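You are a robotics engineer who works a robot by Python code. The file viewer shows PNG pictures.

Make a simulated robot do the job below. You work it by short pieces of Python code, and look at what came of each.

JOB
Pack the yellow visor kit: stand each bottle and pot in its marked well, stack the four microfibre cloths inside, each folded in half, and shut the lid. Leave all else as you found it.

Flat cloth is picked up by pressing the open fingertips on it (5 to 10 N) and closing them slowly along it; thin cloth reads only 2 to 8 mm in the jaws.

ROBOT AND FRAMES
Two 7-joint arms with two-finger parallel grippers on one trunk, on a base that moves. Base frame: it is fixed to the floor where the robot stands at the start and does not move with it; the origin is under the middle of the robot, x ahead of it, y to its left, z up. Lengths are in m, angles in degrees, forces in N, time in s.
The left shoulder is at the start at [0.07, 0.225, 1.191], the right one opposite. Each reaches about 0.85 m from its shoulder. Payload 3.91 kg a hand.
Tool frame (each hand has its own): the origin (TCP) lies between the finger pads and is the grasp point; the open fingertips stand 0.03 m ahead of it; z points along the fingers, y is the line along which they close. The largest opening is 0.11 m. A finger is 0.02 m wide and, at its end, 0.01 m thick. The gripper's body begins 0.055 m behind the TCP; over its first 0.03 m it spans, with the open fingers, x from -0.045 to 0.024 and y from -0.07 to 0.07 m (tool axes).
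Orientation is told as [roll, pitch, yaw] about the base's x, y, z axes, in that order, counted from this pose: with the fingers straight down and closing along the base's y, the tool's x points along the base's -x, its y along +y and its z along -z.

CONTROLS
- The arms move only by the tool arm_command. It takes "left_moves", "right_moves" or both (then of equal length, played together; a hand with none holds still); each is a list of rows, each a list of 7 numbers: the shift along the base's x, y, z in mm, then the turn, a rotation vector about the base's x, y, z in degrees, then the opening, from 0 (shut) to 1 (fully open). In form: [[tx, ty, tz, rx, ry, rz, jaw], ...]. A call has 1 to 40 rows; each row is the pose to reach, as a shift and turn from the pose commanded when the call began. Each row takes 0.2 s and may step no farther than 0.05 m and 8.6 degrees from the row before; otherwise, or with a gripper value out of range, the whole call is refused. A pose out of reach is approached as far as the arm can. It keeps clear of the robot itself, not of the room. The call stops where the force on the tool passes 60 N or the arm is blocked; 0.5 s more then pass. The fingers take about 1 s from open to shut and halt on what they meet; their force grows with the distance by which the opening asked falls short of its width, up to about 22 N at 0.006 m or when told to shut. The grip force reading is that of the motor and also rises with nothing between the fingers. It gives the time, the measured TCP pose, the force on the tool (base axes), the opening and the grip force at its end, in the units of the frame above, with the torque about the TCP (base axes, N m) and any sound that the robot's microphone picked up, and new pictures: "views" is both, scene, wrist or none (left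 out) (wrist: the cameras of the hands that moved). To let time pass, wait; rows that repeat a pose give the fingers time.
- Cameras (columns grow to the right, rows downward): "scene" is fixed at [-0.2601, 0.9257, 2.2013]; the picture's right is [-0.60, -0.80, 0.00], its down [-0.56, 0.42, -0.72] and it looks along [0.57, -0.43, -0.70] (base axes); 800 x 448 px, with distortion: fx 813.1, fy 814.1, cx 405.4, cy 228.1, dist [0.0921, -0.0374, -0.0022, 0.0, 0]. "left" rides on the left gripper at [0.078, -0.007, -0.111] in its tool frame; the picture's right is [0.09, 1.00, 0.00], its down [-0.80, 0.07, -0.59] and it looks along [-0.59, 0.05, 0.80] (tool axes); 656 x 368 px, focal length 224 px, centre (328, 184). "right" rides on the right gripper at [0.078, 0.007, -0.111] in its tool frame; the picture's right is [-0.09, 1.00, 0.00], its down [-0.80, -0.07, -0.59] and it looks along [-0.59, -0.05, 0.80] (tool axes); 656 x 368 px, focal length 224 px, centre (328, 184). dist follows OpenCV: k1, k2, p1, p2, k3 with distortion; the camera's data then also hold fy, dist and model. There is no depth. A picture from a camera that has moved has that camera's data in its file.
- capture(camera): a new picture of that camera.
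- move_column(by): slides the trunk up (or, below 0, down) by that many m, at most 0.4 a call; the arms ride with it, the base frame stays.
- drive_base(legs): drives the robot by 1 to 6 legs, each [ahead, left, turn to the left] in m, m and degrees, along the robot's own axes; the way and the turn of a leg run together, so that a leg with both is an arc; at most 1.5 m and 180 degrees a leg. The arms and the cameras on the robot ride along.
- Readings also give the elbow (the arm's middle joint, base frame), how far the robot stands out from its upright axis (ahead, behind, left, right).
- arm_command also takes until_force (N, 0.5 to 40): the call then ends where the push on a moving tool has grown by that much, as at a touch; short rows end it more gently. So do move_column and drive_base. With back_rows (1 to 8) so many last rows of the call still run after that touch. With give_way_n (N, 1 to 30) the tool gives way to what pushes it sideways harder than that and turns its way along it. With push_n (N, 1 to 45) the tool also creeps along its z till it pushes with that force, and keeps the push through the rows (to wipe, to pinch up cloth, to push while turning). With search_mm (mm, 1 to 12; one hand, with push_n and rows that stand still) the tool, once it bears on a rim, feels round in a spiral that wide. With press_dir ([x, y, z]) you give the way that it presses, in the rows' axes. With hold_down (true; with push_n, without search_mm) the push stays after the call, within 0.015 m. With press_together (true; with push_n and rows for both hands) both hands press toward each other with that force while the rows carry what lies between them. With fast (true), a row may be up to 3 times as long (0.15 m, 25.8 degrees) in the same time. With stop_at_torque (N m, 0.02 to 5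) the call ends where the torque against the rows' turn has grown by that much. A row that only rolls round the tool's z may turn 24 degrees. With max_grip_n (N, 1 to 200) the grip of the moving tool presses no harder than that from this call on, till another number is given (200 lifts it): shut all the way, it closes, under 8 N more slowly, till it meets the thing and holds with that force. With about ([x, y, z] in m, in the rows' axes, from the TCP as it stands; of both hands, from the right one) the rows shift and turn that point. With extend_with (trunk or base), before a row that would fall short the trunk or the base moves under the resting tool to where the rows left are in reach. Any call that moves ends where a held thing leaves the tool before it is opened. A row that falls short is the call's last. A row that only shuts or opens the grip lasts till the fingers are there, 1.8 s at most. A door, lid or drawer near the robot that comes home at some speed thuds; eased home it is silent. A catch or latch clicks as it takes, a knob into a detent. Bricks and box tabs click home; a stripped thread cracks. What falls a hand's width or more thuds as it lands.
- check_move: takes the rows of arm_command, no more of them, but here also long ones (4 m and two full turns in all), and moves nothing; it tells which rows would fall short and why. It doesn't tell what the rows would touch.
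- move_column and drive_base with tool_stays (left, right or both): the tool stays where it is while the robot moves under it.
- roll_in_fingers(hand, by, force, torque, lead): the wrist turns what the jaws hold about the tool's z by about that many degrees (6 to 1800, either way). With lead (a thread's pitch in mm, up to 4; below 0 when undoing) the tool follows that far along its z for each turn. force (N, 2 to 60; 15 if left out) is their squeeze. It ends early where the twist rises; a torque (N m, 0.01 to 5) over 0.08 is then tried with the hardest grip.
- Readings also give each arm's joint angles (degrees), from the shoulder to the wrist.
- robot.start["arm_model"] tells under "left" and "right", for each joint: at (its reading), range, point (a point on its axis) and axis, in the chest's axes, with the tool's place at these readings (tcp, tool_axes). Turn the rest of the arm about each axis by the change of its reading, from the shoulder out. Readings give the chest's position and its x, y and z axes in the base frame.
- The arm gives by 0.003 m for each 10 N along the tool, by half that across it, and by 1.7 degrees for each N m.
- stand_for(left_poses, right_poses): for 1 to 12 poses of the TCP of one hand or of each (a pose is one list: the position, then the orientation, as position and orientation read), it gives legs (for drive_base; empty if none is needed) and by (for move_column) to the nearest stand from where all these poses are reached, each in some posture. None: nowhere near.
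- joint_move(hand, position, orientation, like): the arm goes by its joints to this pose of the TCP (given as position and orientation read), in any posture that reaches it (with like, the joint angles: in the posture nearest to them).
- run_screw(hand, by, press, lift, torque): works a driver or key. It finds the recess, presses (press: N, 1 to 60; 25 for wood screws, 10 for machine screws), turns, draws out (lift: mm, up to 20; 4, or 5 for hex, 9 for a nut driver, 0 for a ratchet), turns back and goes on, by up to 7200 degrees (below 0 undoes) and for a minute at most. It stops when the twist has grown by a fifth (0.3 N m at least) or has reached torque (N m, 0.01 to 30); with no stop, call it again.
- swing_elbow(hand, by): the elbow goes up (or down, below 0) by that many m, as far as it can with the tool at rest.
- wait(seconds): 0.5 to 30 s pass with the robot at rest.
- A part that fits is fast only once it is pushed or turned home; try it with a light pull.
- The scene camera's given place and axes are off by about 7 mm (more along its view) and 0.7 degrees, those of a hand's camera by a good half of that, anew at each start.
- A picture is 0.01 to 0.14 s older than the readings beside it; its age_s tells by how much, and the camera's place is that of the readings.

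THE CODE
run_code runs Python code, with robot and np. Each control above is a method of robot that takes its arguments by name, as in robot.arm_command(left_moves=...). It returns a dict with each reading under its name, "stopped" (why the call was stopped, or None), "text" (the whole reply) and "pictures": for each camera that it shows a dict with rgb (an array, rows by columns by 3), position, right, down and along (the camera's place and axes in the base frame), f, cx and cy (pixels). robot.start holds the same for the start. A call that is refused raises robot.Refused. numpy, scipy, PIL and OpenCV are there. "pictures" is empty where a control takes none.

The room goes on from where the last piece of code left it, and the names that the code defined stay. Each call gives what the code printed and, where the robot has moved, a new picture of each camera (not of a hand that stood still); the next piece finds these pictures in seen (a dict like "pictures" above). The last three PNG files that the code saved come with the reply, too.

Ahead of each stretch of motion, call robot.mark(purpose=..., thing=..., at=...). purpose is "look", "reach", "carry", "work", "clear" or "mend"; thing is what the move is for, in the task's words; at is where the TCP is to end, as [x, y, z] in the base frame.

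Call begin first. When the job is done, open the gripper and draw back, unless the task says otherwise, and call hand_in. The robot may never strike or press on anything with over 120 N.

Request:
begin()

```text
The code runs in /workdir/runs/start0.
time: 0.0
left_position: [0.3275, 0.4084, 1.1936]
left_orientation: [0.0, 0.1, 0.0]
left_contact_force: [0.0, 0.0, 0.0]
left_ft_torque: [0.0, 0.0, 0.0]
left_width: 0.11
left_finger_force: 0.1
left_joint angles: [15.7, 143.7, -0.2, 113.3, -83.9, 54.9, 108.5]
left_elbow: [0.024, 0.403, 1.429]
right_position: [0.5163, -0.0248, 1.2432]
right_orientation: [0.0, 0.1, 0.1]
right_contact_force: [0.0, 0.0, 0.0]
right_ft_torque: [0.0, 0.0, 0.0]
right_width: 0.11
right_finger_force: 0.0
right_joint angles: [148.8, -12.9, -143.3, 58.4, -84.1, 81.0, 133.5]
right_elbow: [0.234, -0.146, 1.431]
trunk travel left (down, up): [-0.686, 0.254]
robot x, y, heading: [-0.0035, 0.0004, -0.4]
stands out: [0.57, 0.26, 0.48, 0.29]
chest position: [0.0037, 0.0022, 1.1912]
chest axes: [[1.0, 0.0, -0.0031], [0.0, 1.0, -0.0019], [0.0031, 0.0019, 1.0]]
at 0 s; pictures: scene, right, left
```

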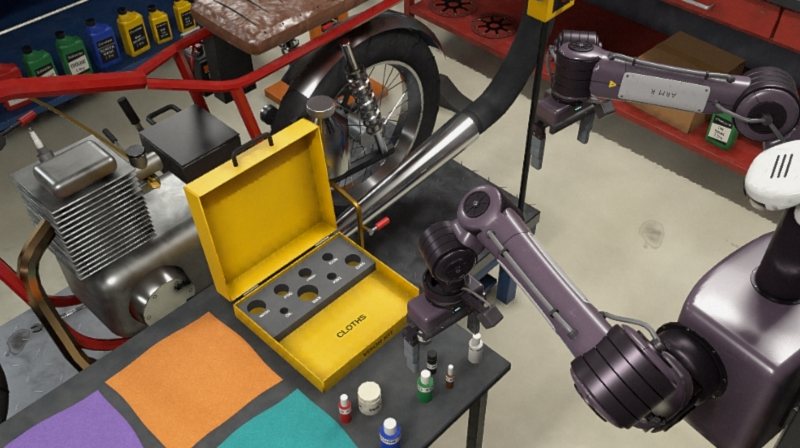

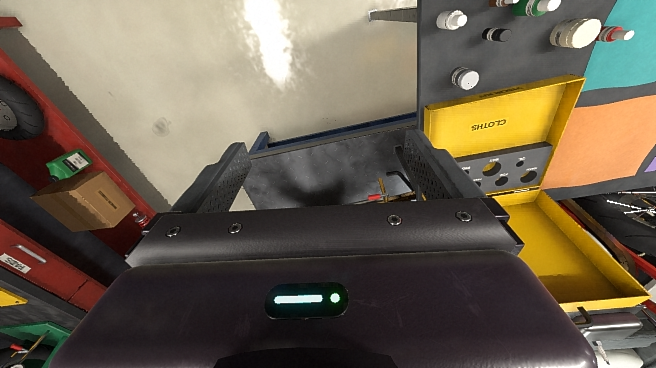

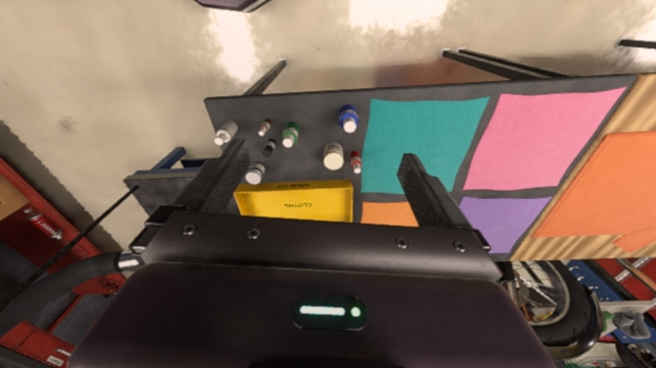

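```python
import numpy as np, cv2, os, json
from PIL import Image
print(os.getcwd())
st=robot.start
print(st.keys())
for k,p in st['pictures'].items():
    print(k,{kk:(vv if kk!='rgb' else vv.shape) for kk,vv in p.items()})
print(st['arm_model'])
def save(p,name,box=None,s=3):
    im=p['rgb'] if isinstance(p,dict) else p
    if box is not None:
        im=im[box[1]:box[3],box[0]:box[2]]
    im=cv2.resize(im,None,fx=s,fy=s,interpolation=cv2.INTER_CUBIC)
    Image.fromarray(im).save(name)
P0=st['pictures']
save(P0['scene'],'a.png',(170,100,530,448),4)
save(P0['left'],'b.png',(180,70,420,240),6)
save(P0['right'],'c.png',(400,0,656,320),4)
```

```text
/workdir/runs/start0
dict_keys(['stopped', 'text', 'time', 'left_position', 'left_orientation', 'left_contact_force', 'left_ft_torque', 'left_width', 'left_finger_force', 'left_joint angles', 'left_elbow', 'right_position', 'right_orientation', 'right_contact_force', 'right_ft_torque', 'right_width', 'right_finger_force', 'right_joint angles', 'right_elbow', 'trunk travel left (down, up)', 'robot x, y, heading', 'stands out', 'chest position', 'chest axes', 'pictures', 'arm_model'])
scene {'position': array([-0.2601,  0.9257,  2.2013]), 'right': array([-0.6026, -0.798 ,  0.    ]), 'down': array([-0.5578,  0.4212, -0.7151]), 'along': array([ 0.5707, -0.4309, -0.699 ]), 'f': 813.1, 'cx': 405.4, 'cy': 228.1, 'fy': 814.1, 'dist': array([ 0.0921, -0.0374, -0.0022,  0.    ,  0.    ]), 'model': 'radial', 'age_s': 0.048, 'rgb': (448, 800, 3)}
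right {'position': array([ 0.439 , -0.0177,  1.3541]), 'right': array([ 8.580e-02,  9.963e-01, -1.000e-04]), 'down': array([ 0.8018, -0.069 ,  0.5935]), 'along': array([ 0.5913, -0.0511, -0.8048]), 'f': 224.4, 'cx': 328.0, 'cy': 184.0, 'age_s': 0.043, 'rgb': (368, 656, 3)}
left {'position': array([0.2489, 0.4016, 1.3041]), 'right': array([-8.92e-02,  9.96e-01, -9.00e-04]), 'down': array([0.8014, 0.0723, 0.5936]), 'along': array([ 0.5913,  0.0522, -0.8047]), 'f': 224.4, 'cx': 328.0, 'cy': 184.0, 'age_s': 0.052, 'rgb': (368, 656, 3)}
{'left': {'at': [15.71, 143.7, -0.23, 113.31, -83.88, 54.86, 108.46], 'range': [[-66.0, 170.0], [-23.0, 147.0], [-147.0, 147.0], [2.0, 144.0], [-84.0, 84.0], [-115.0, 115.0], [-172.0, 172.0]], 'point': [[0.0663, 0.1528, 0.0007], [0.0663, 0.2228, 0.0008], [0.0464, 0.276, 0.0707], [0.0194, 0.4, 0.2391], [0.2997, 0.345, 0.239], [0.3193, 0.4033, 0.1961], [0.3195, 0.4035, 0.1411]], 'axis': [[0.0, -1.0, -0.0019], [0.9618, -0.0005, 0.2738], [0.2207, -0.5906, -0.7762], [0.1582, 0.8069, -0.5691], [-0.1783, -0.5435, -0.8203], [-0.9488, 0.3159, -0.0031], [-0.0043, -0.0031, 1.0]], 'slides': [False, False, False, False, False, False, False], 'tcp': [0.3201, 0.4039, 0.0061], 'tool_axes': [[-1.0, -0.0008, -0.0043], [-0.0008, 1.0, 0.0031], [0.0043, 0.0031, -1.0]]}, 'right': {'at': [148.8, -12.92, -143.33, 58.37, -84.09, 81.04, 133.54], 'range': [[-66.0, 170.0], [-23.0, 147.0], [-147.0, 147.0], [2.0, 144.0], [-84.0, 84.0], [-115.0, 115.0], [-172.0, 172.0]], 'point': [[0.0663, -0.1572, 0.0001], [0.0663, -0.2272, 0.0], [0.1115, -0.2072, 0.0752], [0.2294, -0.1489, 0.2401], [0.4566, 0.0234, 0.257], [0.5078, -0.0302, 0.2453], [0.508, -0.0299, 0.1903]], 'axis': [[0.0, -1.0, -0.0019], [0.8569, 0.001, -0.5154], [0.5024, 0.2221, 0.8356], [-0.6042, 0.7815, 0.1555], [0.1033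, -0.1167, 0.9878], [0.7237, 0.6901, 0.0058], [0.0042, 0.0041, -1.0]], 'slides': [False, False, False, False, False, False, False], 'tcp': [0.5086, -0.0294, 0.0553], 'tool_axes': [[-1.0, -0.0018, -0.0042], [-0.0018, 1.0, 0.0041], [0.0042, 0.0041, -1.0]]}}
at 0 s; pictures: a.png, b.png, c.png
```

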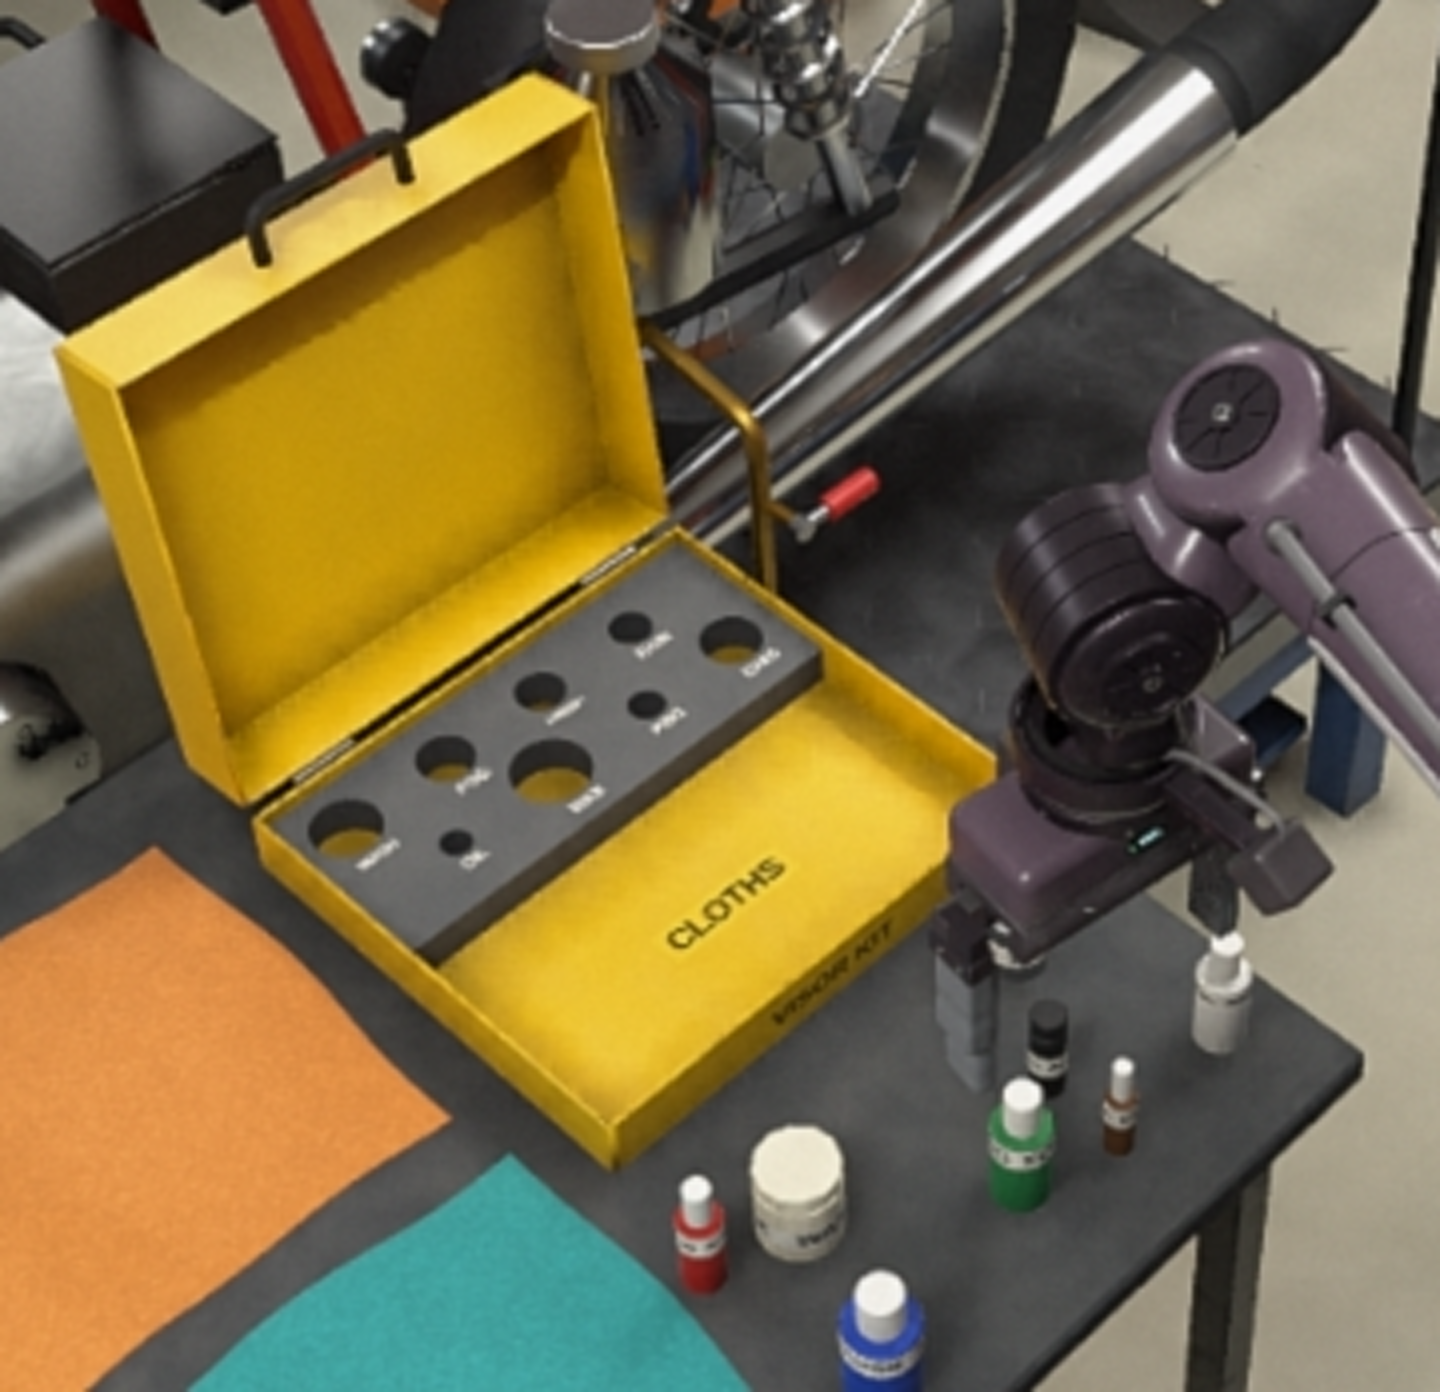

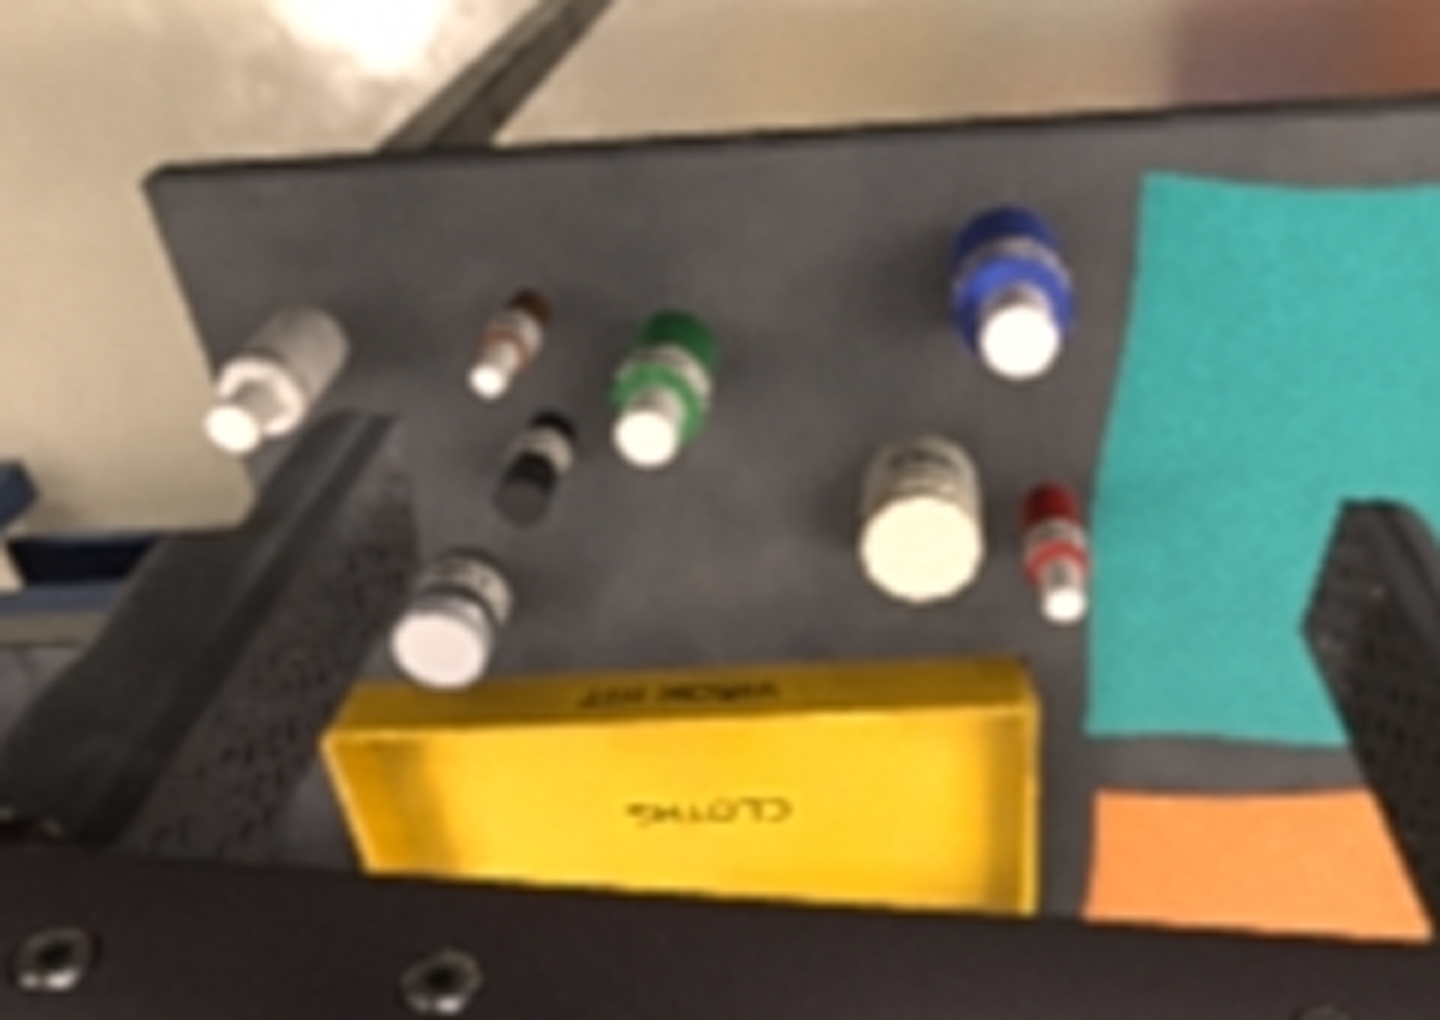

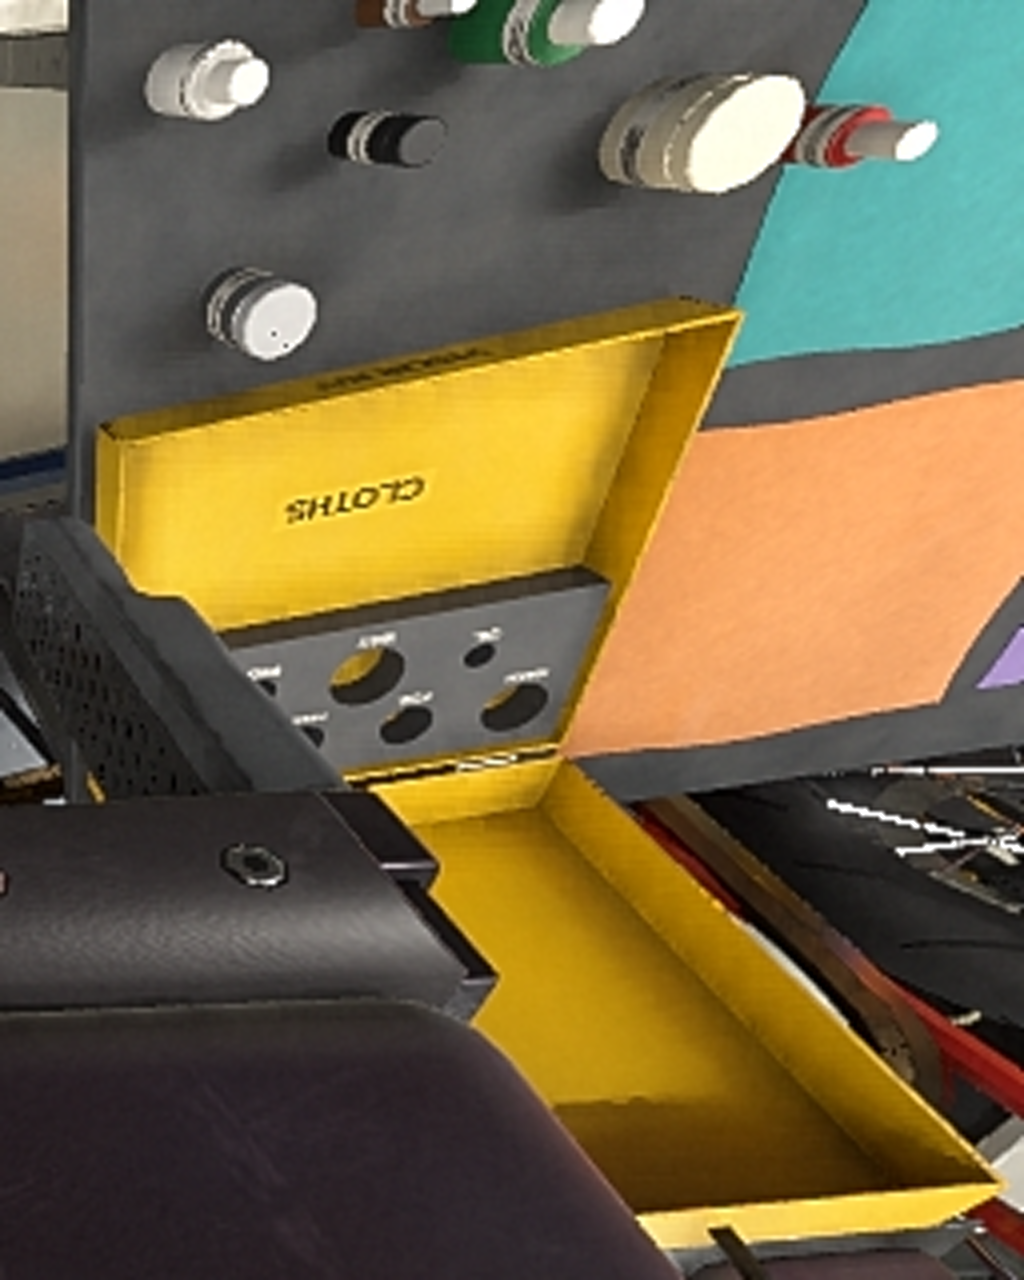

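```python
def ray(p,u,v):
    fy=p.get('fy',p['f'])
    if 'dist' in p and p['dist'] is not None:
        K=np.array([[p['f'],0,p['cx']],[0,fy,p['cy']],[0,0,1]])
        xy=cv2.undistortPoints(np.array([[[u,v]]],float),K,np.array(p['dist'],float))[0,0]
    else:
        xy=[(u-p['cx'])/p['f'],(v-p['cy'])/fy]
    d=xy[0]*np.array(p['right'])+xy[1]*np.array(p['down'])+np.array(p['along'])
    return np.array(p['position'],float),d/np.linalg.norm(d)
def onz(p,u,v,z):
    o,d=ray(p,u,v); return o+d*(z-o[2])/d[2]
def proj(p,X):
    X=np.atleast_2d(np.array(X,float))-np.array(p['position'])
    x=X@p['right']/(X@p['along']); y=X@p['down']/(X@p['along'])
    if 'dist' in p and p['dist'] is not None:
        k1,k2,p1,p2,k3=p['dist']; r2=x*x+y*y
        c=1+k1*r2+k2*r2**2+k3*r2**3
        x,y=x*c+2*p1*x*y+p2*(r2+2*x*x), y*c+p1*(r2+2*y*y)+2*p2*x*y
    return np.stack([p['f']*x+p['cx'],p.get('fy',p['f'])*y+p['cy']],-1)
def tri(obs):
    A=np.zeros((3,3));b=np.zeros(3);R=[]
    for p,u,v in obs:
        o,d=ray(p,u,v);M=np.eye(3)-np.outer(d,d);A+=M;b+=M@o;R.append((o,M))
    X=np.linalg.solve(A,b)
    return X,[round(float(np.linalg.norm(M@(X-o)))*1000,1) for o,M in R]
np.set_printoptions(precision=4,suppress=True,linewidth=150)
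S,L,R=P0['scene'],P0['left'],P0['right']
fa=lambda x,y:(S,170+(x+.5)/4-.5,100+(y+.5)/4-.5)
fb=lambda x,y:(L,180+(x+.5)/6-.5,70+(y+.5)/6-.5)
fc=lambda x,y:(R,400+(x+.5)/4-.5,(y+.5)/4-.5)
pts={'white top':[fa(1227,943),fb(232,427),fc(250,78)],
'brown top':[fa(1123,1066),fb(488,380)],
'black top':[fa(1048,1010),fb(521,502),fc(423,140)],
'green top':[fa(1022,1091),fb(646,436),fc(615,12)],
'wax top':[fa(797,1163),fb(920,548),fc(745,133)],
'red top':[fa(696,1187),fb(1064,603),fc(915,140)],
'blue top':[fa(880,1291),fb(1019,342)],
'silver top':[fb(440,645),fc(279,320)],
'box FL top':[fa(612,1128),fb(1035,703),fc(741,314)],
'box FR top':[fb(325,738),fc(114,441)],
'box BL top':[fa(255,822),fc(560,748)],
'box FL bot':[fa(615,1168),fb(1026,657)],
'teal far R':[fa(511,1154),fb(1086,736)],
'orange near R':[fa(452,1119),fb(1097,791)],
'lid TL':[fa(115,390),fc(1003,1186)],
'table corner':[fa(1362,1055),fb(146,184)],
'foam FL':[fa(418,951),fc(609,583)],
'oil':[fa(456,842),fc(479,655)],
'wash':[fa(345,828),fc(514,706)],
'wax':[fa(551,770),fc(367,676)],
'fog':[fa(445,759),fc(406,723)],
}
for k,o in pts.items():
    print(k,*tri(o))
save(P0['left'],'b.png',(340,60,656,280),4)
save(P0['scene'],'a.png',(235,225,385,335),9)
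```

```text
white top [0.4615 0.2009 0.903 ] [6.0, 4.6, 3.7]
brown top [0.4285 0.2956 0.922 ] [2.4, 2.4]
black top [0.491  0.2896 0.8869] [6.8, 4.3, 3.8]
green top [0.452  0.3371 0.9044] [5.7, 3.4, 3.6]
wax top [0.5009 0.4351 0.8774] [4.6, 1.9, 2.7]
red top [0.507 0.488 0.898] [4.5, 2.3, 2.4]
blue top [0.408  0.4557 0.9063] [1.9, 1.9]
silver top [0.5605 0.2532 0.8735] [0.5, 0.5]
box FL top [0.5812 0.4912 0.8621] [4.5, 3.6, 1.1]
box FR top [0.6241 0.192  0.8548] [3.3, 3.3]
box BL top [0.866  0.5355 0.8587] [2.9, 2.9]
box FL bot [0.5866 0.4905 0.8217] [3.8, 3.8]
teal far R [0.6304 0.5257 0.8164] [2.3, 2.3]
orange near R [0.6682 0.5379 0.8121] [3.5, 3.5]
lid TL [0.9056 0.5423 1.1446] [3.1, 3.1]
table corner [0.3915 0.177  0.8735] [3.8, 3.8]
foam FL [0.7393 0.5094 0.8558] [3.7, 3.7]
oil [0.7905 0.4554 0.8527] [5.6, 5.6]
wash [0.8357 0.4975 0.8513] [5.7, 5.7]
wax [0.8018 0.3882 0.853 ] [6.5, 6.5]
fog [0.8451 0.4297 0.8513] [6.4, 6.4]
at 0 s; pictures: b.png, a.png
```

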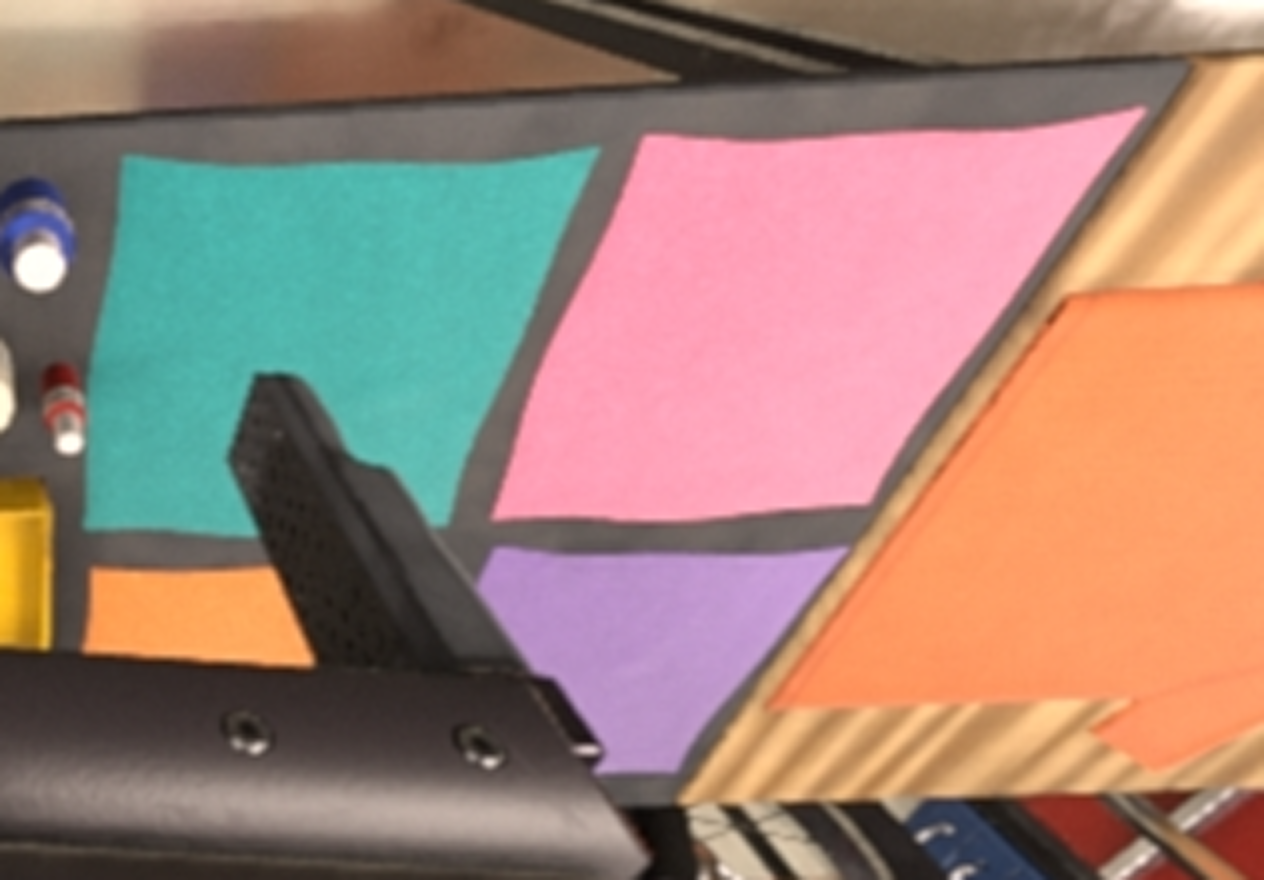

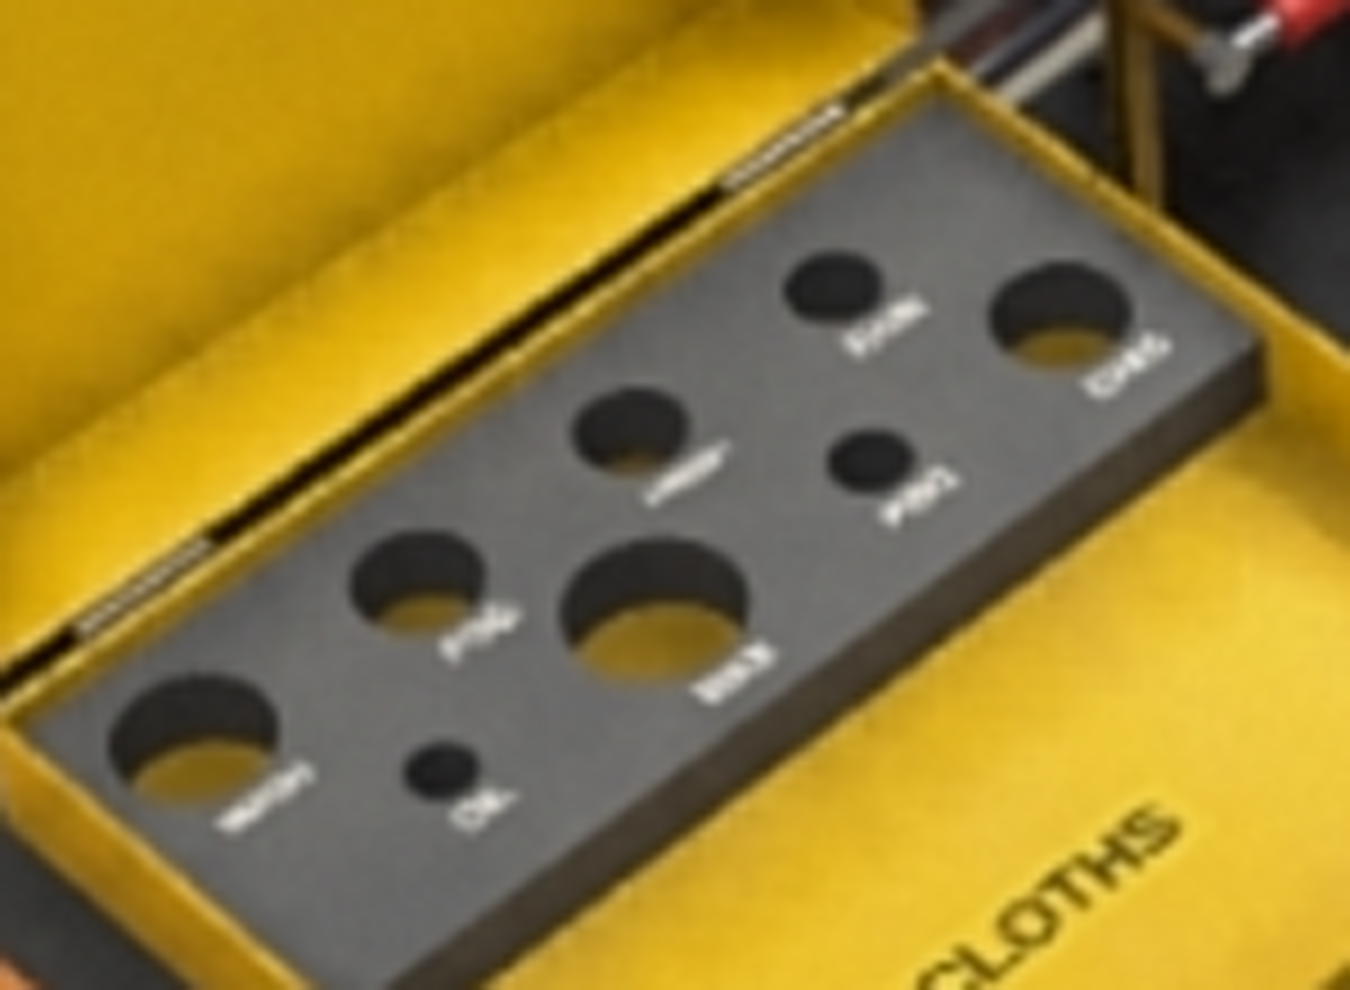

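```python
def ortho(p,z,x0,x1,y0,y1,res=0.001,grid=0.05,name=None):
    xs=np.arange(x1,x0,-res); ys=np.arange(y1,y0,-res)
    XX,YY=np.meshgrid(xs,ys,indexing='ij')
    X=np.stack([XX.ravel(),YY.ravel(),np.full(XX.size,z)],-1)
    uv=proj(p,X).astype(np.float32)
    uv[((X-p['position'])@p['along'])<0.01]=-10
    im=cv2.remap(p['rgb'],uv[:,0].reshape(XX.shape),uv[:,1].reshape(XX.shape),cv2.INTER_CUBIC)
    im=np.ascontiguousarray(im)
    if grid:
        ov=im.copy()
        for x in np.arange(np.ceil(x0/grid)*grid,x1,grid):
            r=int(round((x1-x)/res)); cv2.line(ov,(0,r),(im.shape[1],r),(255,255,255),1)
        for y in np.arange(np.ceil(y0/grid)*grid,y1,grid):
            c=int(round((y1-y)/res)); cv2.line(ov,(c,0),(c,im.shape[0]),(255,255,255),1)
        im=cv2.addWeighted(im,0.7,ov,0.3,0)
        for x in np.arange(np.ceil(x0/grid)*grid,x1,grid):
            r=int(round((x1-x)/res)); cv2.putText(im,'%.2f'%x,(2,r-2),0,0.4,(0,255,255),1)
        for y in np.arange(np.ceil(y0/grid)*grid,y1,grid):
            c=int(round((y1-y)/res)); cv2.putText(im,'%.2f'%y,(c+2,12),0,0.4,(0,255,255),1)
    if name: Image.fromarray(im).save(name)
    return im
ortho(L,0.82,0.25,1.05,0.1,1.4,name='a.png');
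ortho(S,0.82,0.25,1.05,0.1,1.4,name='b.png');
ortho(S,0.852,0.7,0.95,0.17,0.57,res=0.0003,grid=0,name='c.png');
```

```text
at 0 s; pictures: a.png, b.png, c.png
```

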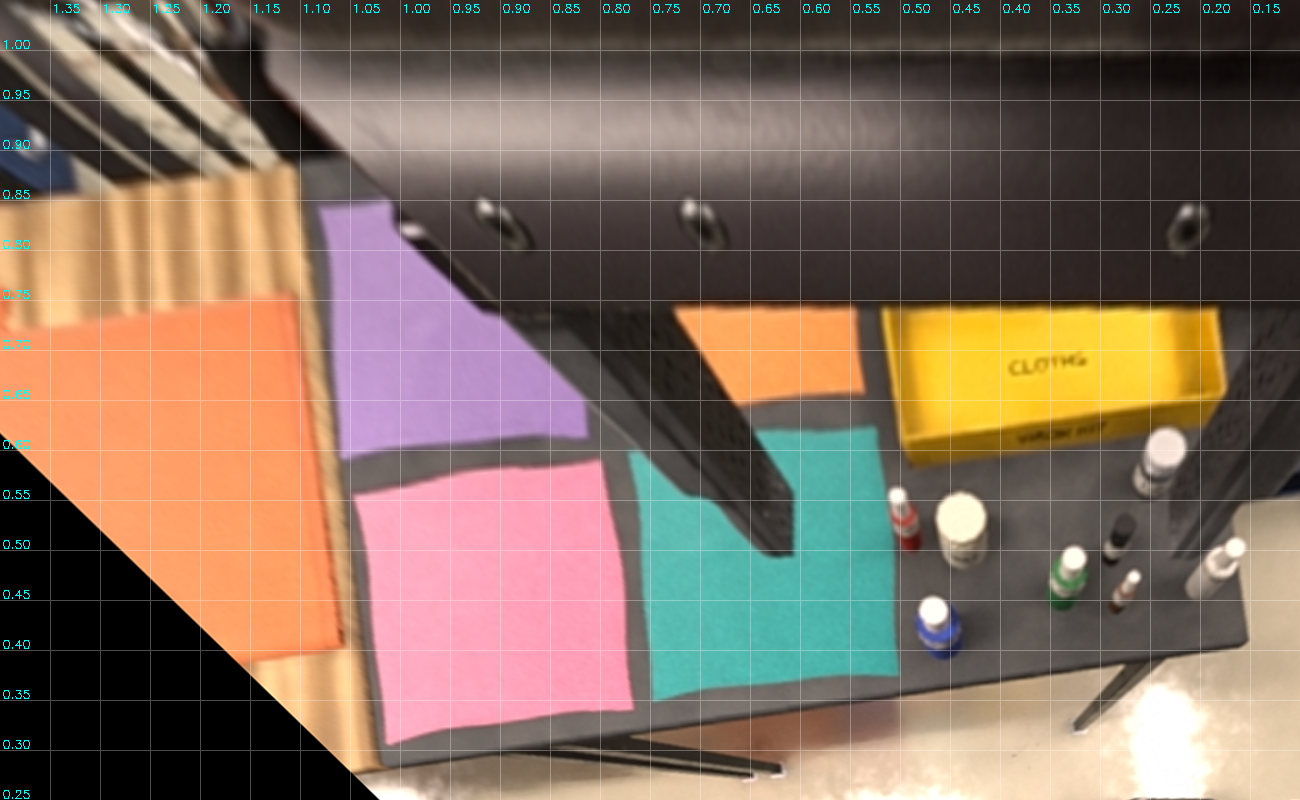

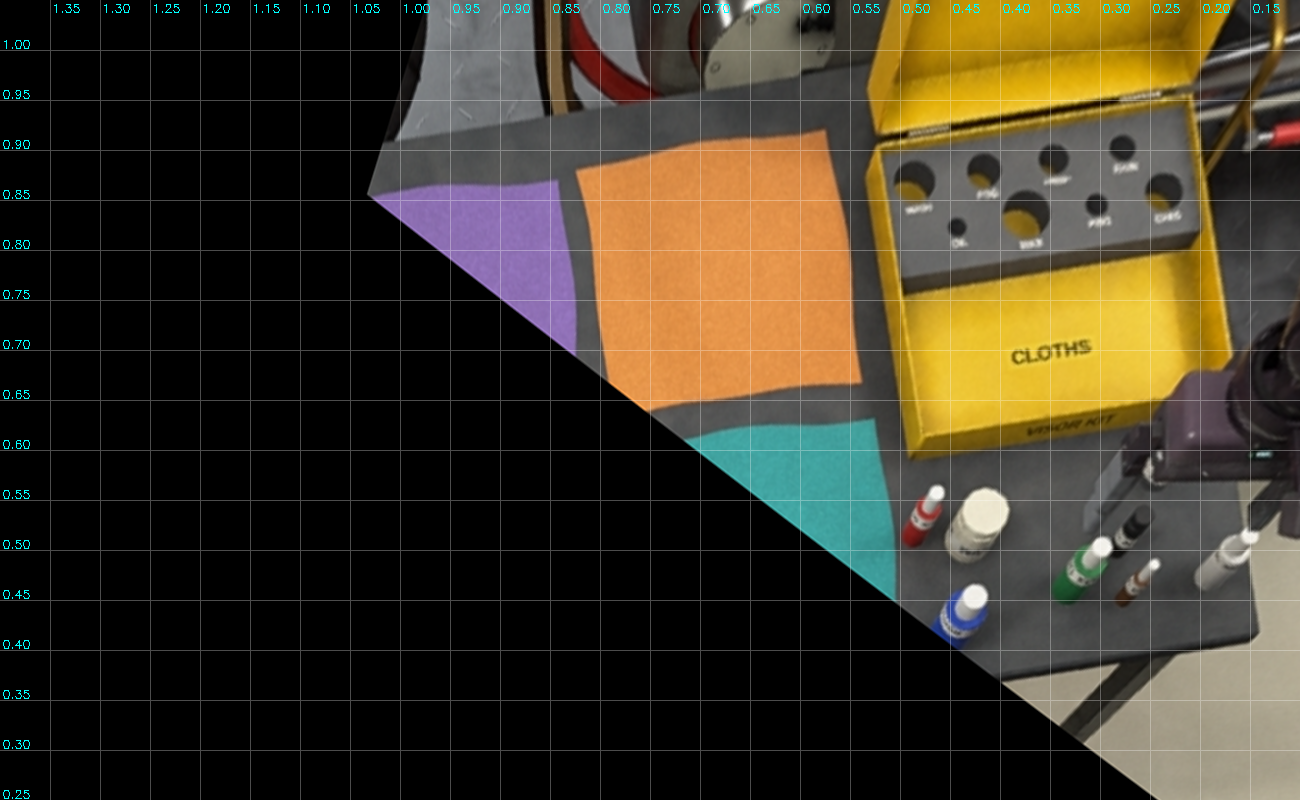

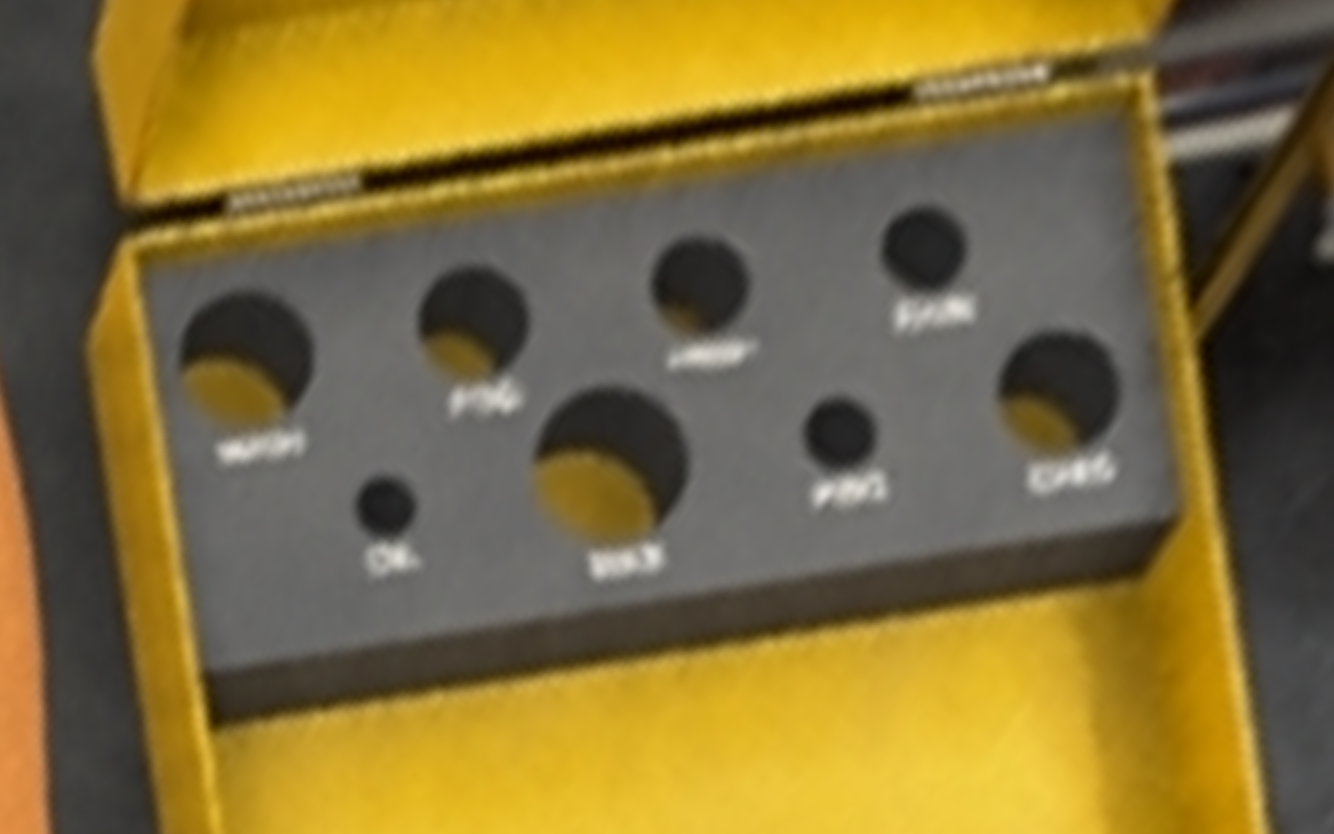

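```python
save(P0['scene'],'a.png',(560,100,800,448),3)
ortho(L,0.0,-0.2,1.0,-0.6,1.6,res=0.002,grid=0.1,name='b.png');
ortho(R,0.0,0.2,1.6,-0.8,1.2,res=0.002,grid=0.1,name='c.png');
def show(r,keys=None):
    print(r['text'] if isinstance(r,dict) and 'text' in r else r)
print(robot.stand_for(left_poses=[[0.836,0.497,0.89,0,-20,8],[0.41,0.456,0.89,0,-20,8],[0.80,0.39,0.87,0,-20,8]],right_poses=[[0.868,0.295,0.89,0,-20,8],[0.46,0.2,0.89,0,-20,8]]))
print(robot.stand_for(left_poses=[[0.76,0.78,0.85,0,0,-82]],right_poses=[[0.79,0.58,0.85,0,0,98]]))
print([m for m in dir(robot) if not m.startswith('_')])
```

```text
{'stopped': None, 'text': 'legs: [[0.3, 0.525, 0.0]]\nby: 0.1', 'legs': [[0.3, 0.525, 0.0]], 'by': 0.1, 'pictures': {}}
{'stopped': None, 'text': 'legs: [[0.3, 0.525, 0.0]]\nby: 0.0', 'legs': [[0.3, 0.525, 0.0]], 'by': 0.0, 'pictures': {}}
['Refused', 'start']
at 0 s; pictures: scene, a.png, b.png, c.png
```

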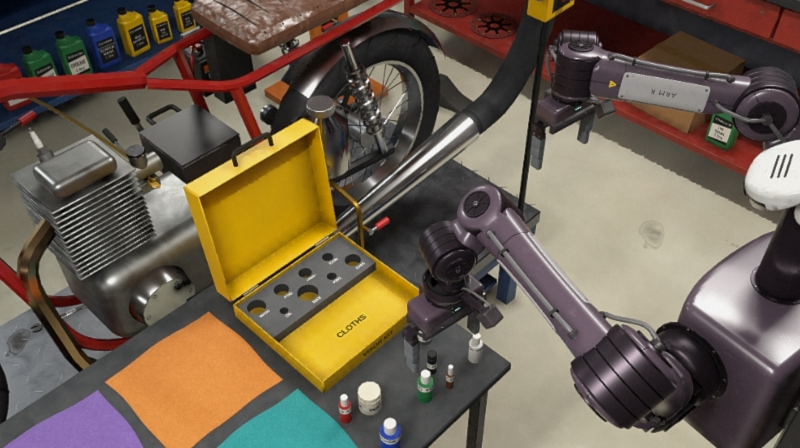

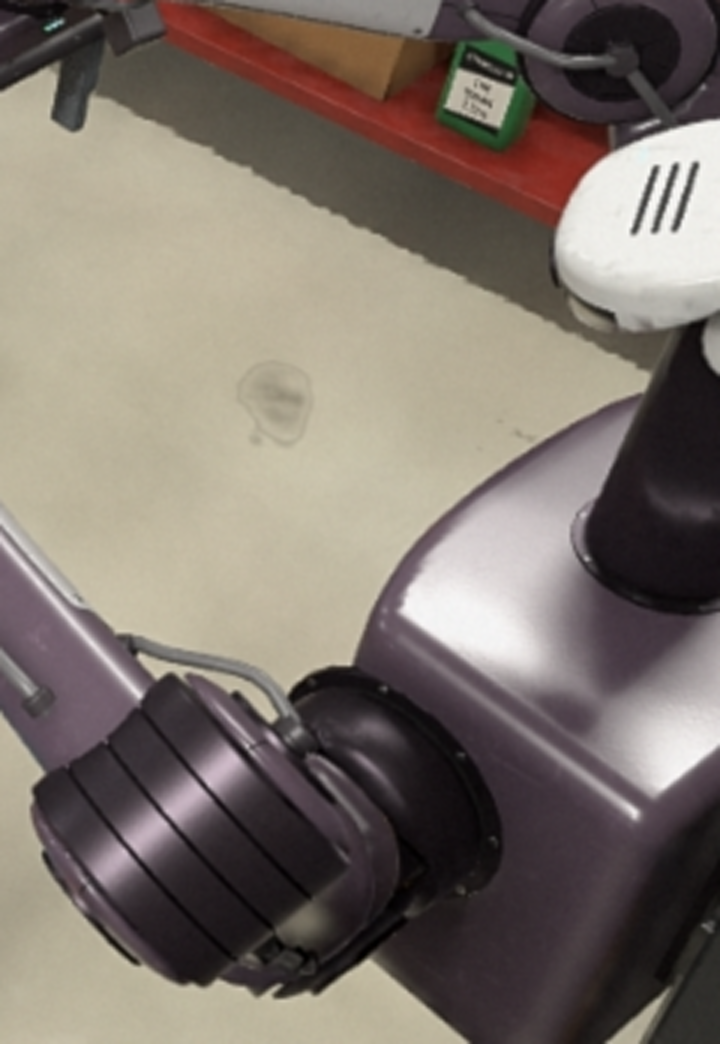

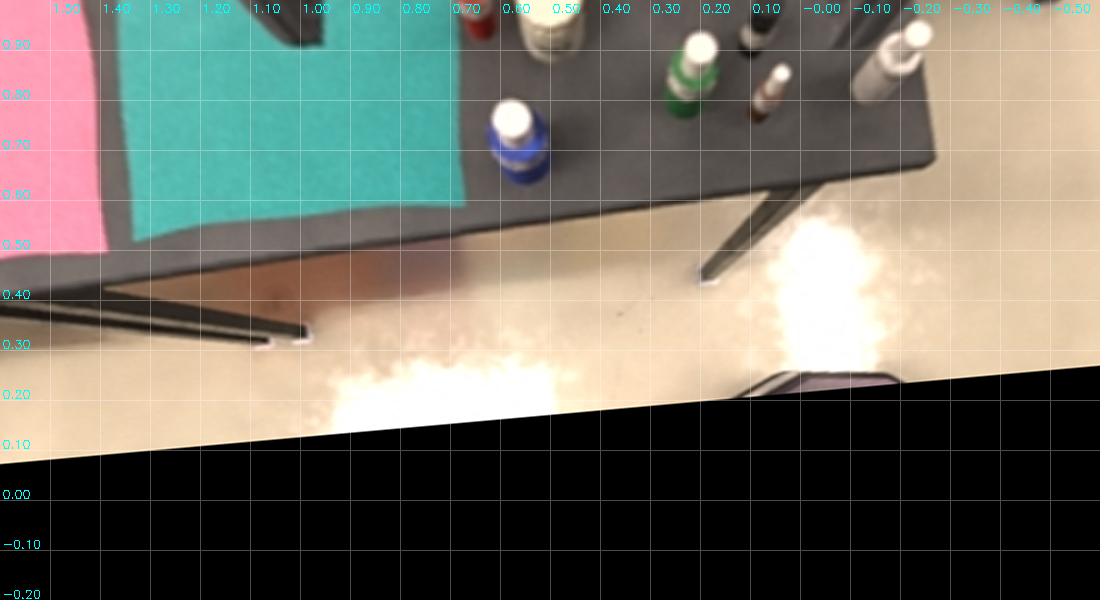

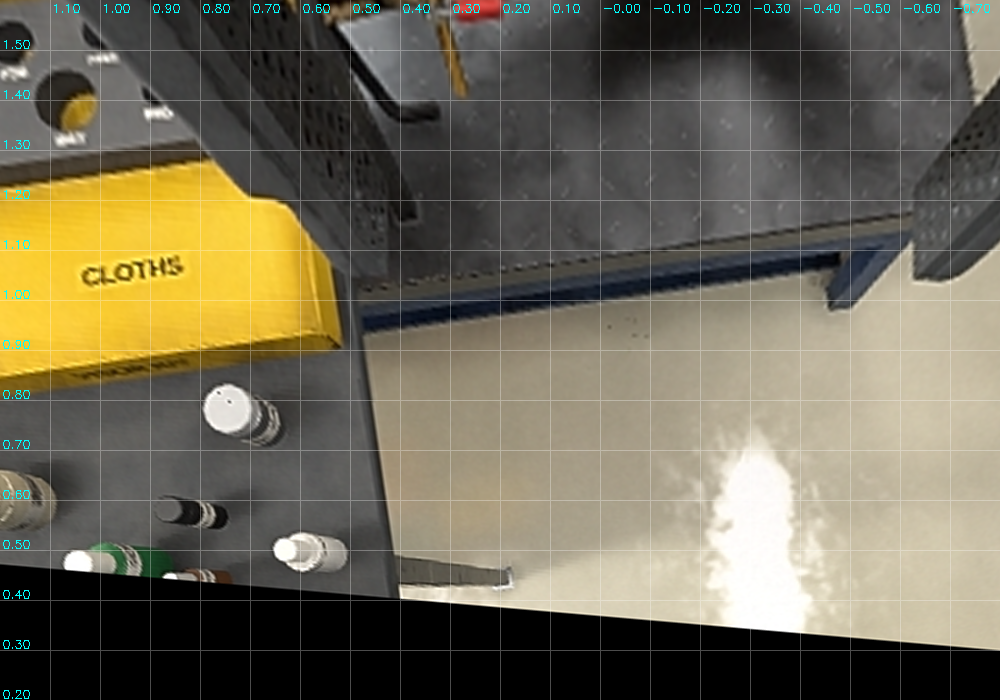

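```python
from scipy.spatial.transform import Rotation as Rot
from scipy.optimize import least_squares
AM=st['arm_model']
R0=np.diag([-1.,1.,-1.])
def Rrpy(rpy): return Rot.from_euler('xyz',rpy,degrees=True).as_matrix()@R0
def rpyR(Rm): return Rot.from_matrix(Rm@R0.T).as_euler('xyz',degrees=True)
def rod(a,t):
    K=np.array([[0,-a[2],a[1]],[a[2],0,-a[0]],[-a[1],a[0],0]]); return np.eye(3)+np.sin(t)*K+(1-np.cos(t))*K@K
AMn={h:dict(at=np.array(AM[h]['at']),pt=np.array(AM[h]['point']),ax=np.array(AM[h]['axis'])/np.linalg.norm(AM[h]['axis'],axis=1)[:,None],tcp=np.array(AM[h]['tcp']),T=np.array(AM[h]['tool_axes']).T,rg=np.array(AM[h]['range'])) for h in AM}
def fk(h,q):
    m=AMn[h];Rm=np.eye(3);t=np.zeros(3);P=[];A=[]
    for i in range(7):
        P.append(Rm@m['pt'][i]+t);A.append(Rm@m['ax'][i])
        Ri=rod(m['ax'][i],np.radians(q[i]-m['at'][i]))
        t=t+Rm@(m['pt'][i]-Ri@m['pt'][i]);Rm=Rm@Ri
    return Rm@m['tcp']+t,Rm@m['T'],np.array(P),np.array(A)
for h in AM:
    p,Rm,P,A=fk(h,np.zeros(7));print(h,p,'\n',Rm,'\n',P,'\n',A)
def ik(h,p,Rm,q0,w=0.02,it=60):
    m=AMn[h];q=np.array(q0,float);lo,hi=m['rg'][:,0]+3,m['rg'][:,1]-3
    for k in range(it):
        pp,RR,P,A=fk(h,q)
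        e=np.r_[p-pp,0.3*Rot.from_matrix(Rm@RR.T).as_rotvec()]
        if np.linalg.norm(e)<2e-4: break
        J=np.vstack([np.cross(A,pp-P).T,0.3*A.T])
        for _ in range(2):
            dq=J.T@np.linalg.solve(J@J.T+1e-4*np.eye(6),e)
            bad=((q<=lo)&(dq<0))|((q>=hi)&(dq>0))
            if not bad.any():break
            J[:,bad]=0
        dq=np.degrees(dq); dq*=min(1,15/max(1e-9,abs(dq).max()))
        q=np.clip(q+dq,lo,hi)
    return q,np.linalg.norm(e)
```

```text
left [ 0.0691  0.2243 -0.8491] 
 [[-1.      0.0001  0.0033]
 [ 0.0001  1.      0.0017]
 [-0.0033  0.0017 -1.    ]] 
 [[ 0.0663  0.1528  0.0007]
 [ 0.0663  0.2228  0.0008]
 [ 0.0665  0.223  -0.0893]
 [ 0.0873  0.2234 -0.2991]
 [ 0.0682  0.2238 -0.5841]
 [ 0.0685  0.224  -0.6591]
 [ 0.0686  0.2241 -0.7141]] 
 [[ 0.     -1.     -0.0019]
 [ 1.      0.      0.0031]
 [-0.0031 -0.0018  1.    ]
 [-0.     -1.     -0.0017]
 [ 1.     -0.0001  0.0032]
 [-0.0001 -1.     -0.0017]
 [-0.0033 -0.0017  1.    ]]
right [ 0.0689 -0.2256 -0.85  ] 
 [[-1.     -0.0002  0.0029]
 [-0.0002  1.      0.0019]
 [-0.0029  0.0019 -1.    ]] 
 [[ 0.0663 -0.1572  0.0001]
 [ 0.0663 -0.2272 -0.0001]
 [ 0.0666 -0.227  -0.09  ]
 [ 0.0873 -0.2266 -0.3   ]
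 [ 0.068  -0.226  -0.585 ]
 [ 0.0682 -0.2259 -0.66  ]
 [ 0.0685 -0.2258 -0.715 ]] 
 [[ 0.     -1.     -0.0019]
 [-1.      0.     -0.003 ]
 [ 0.003   0.002  -1.    ]
 [ 0.0001 -1.     -0.002 ]
 [-1.     -0.0001 -0.0029]
 [ 0.0001 -1.     -0.002 ]
 [ 0.0029  0.0019 -1.    ]]
at 0 s; pictures: none, as the robot has not moved
```

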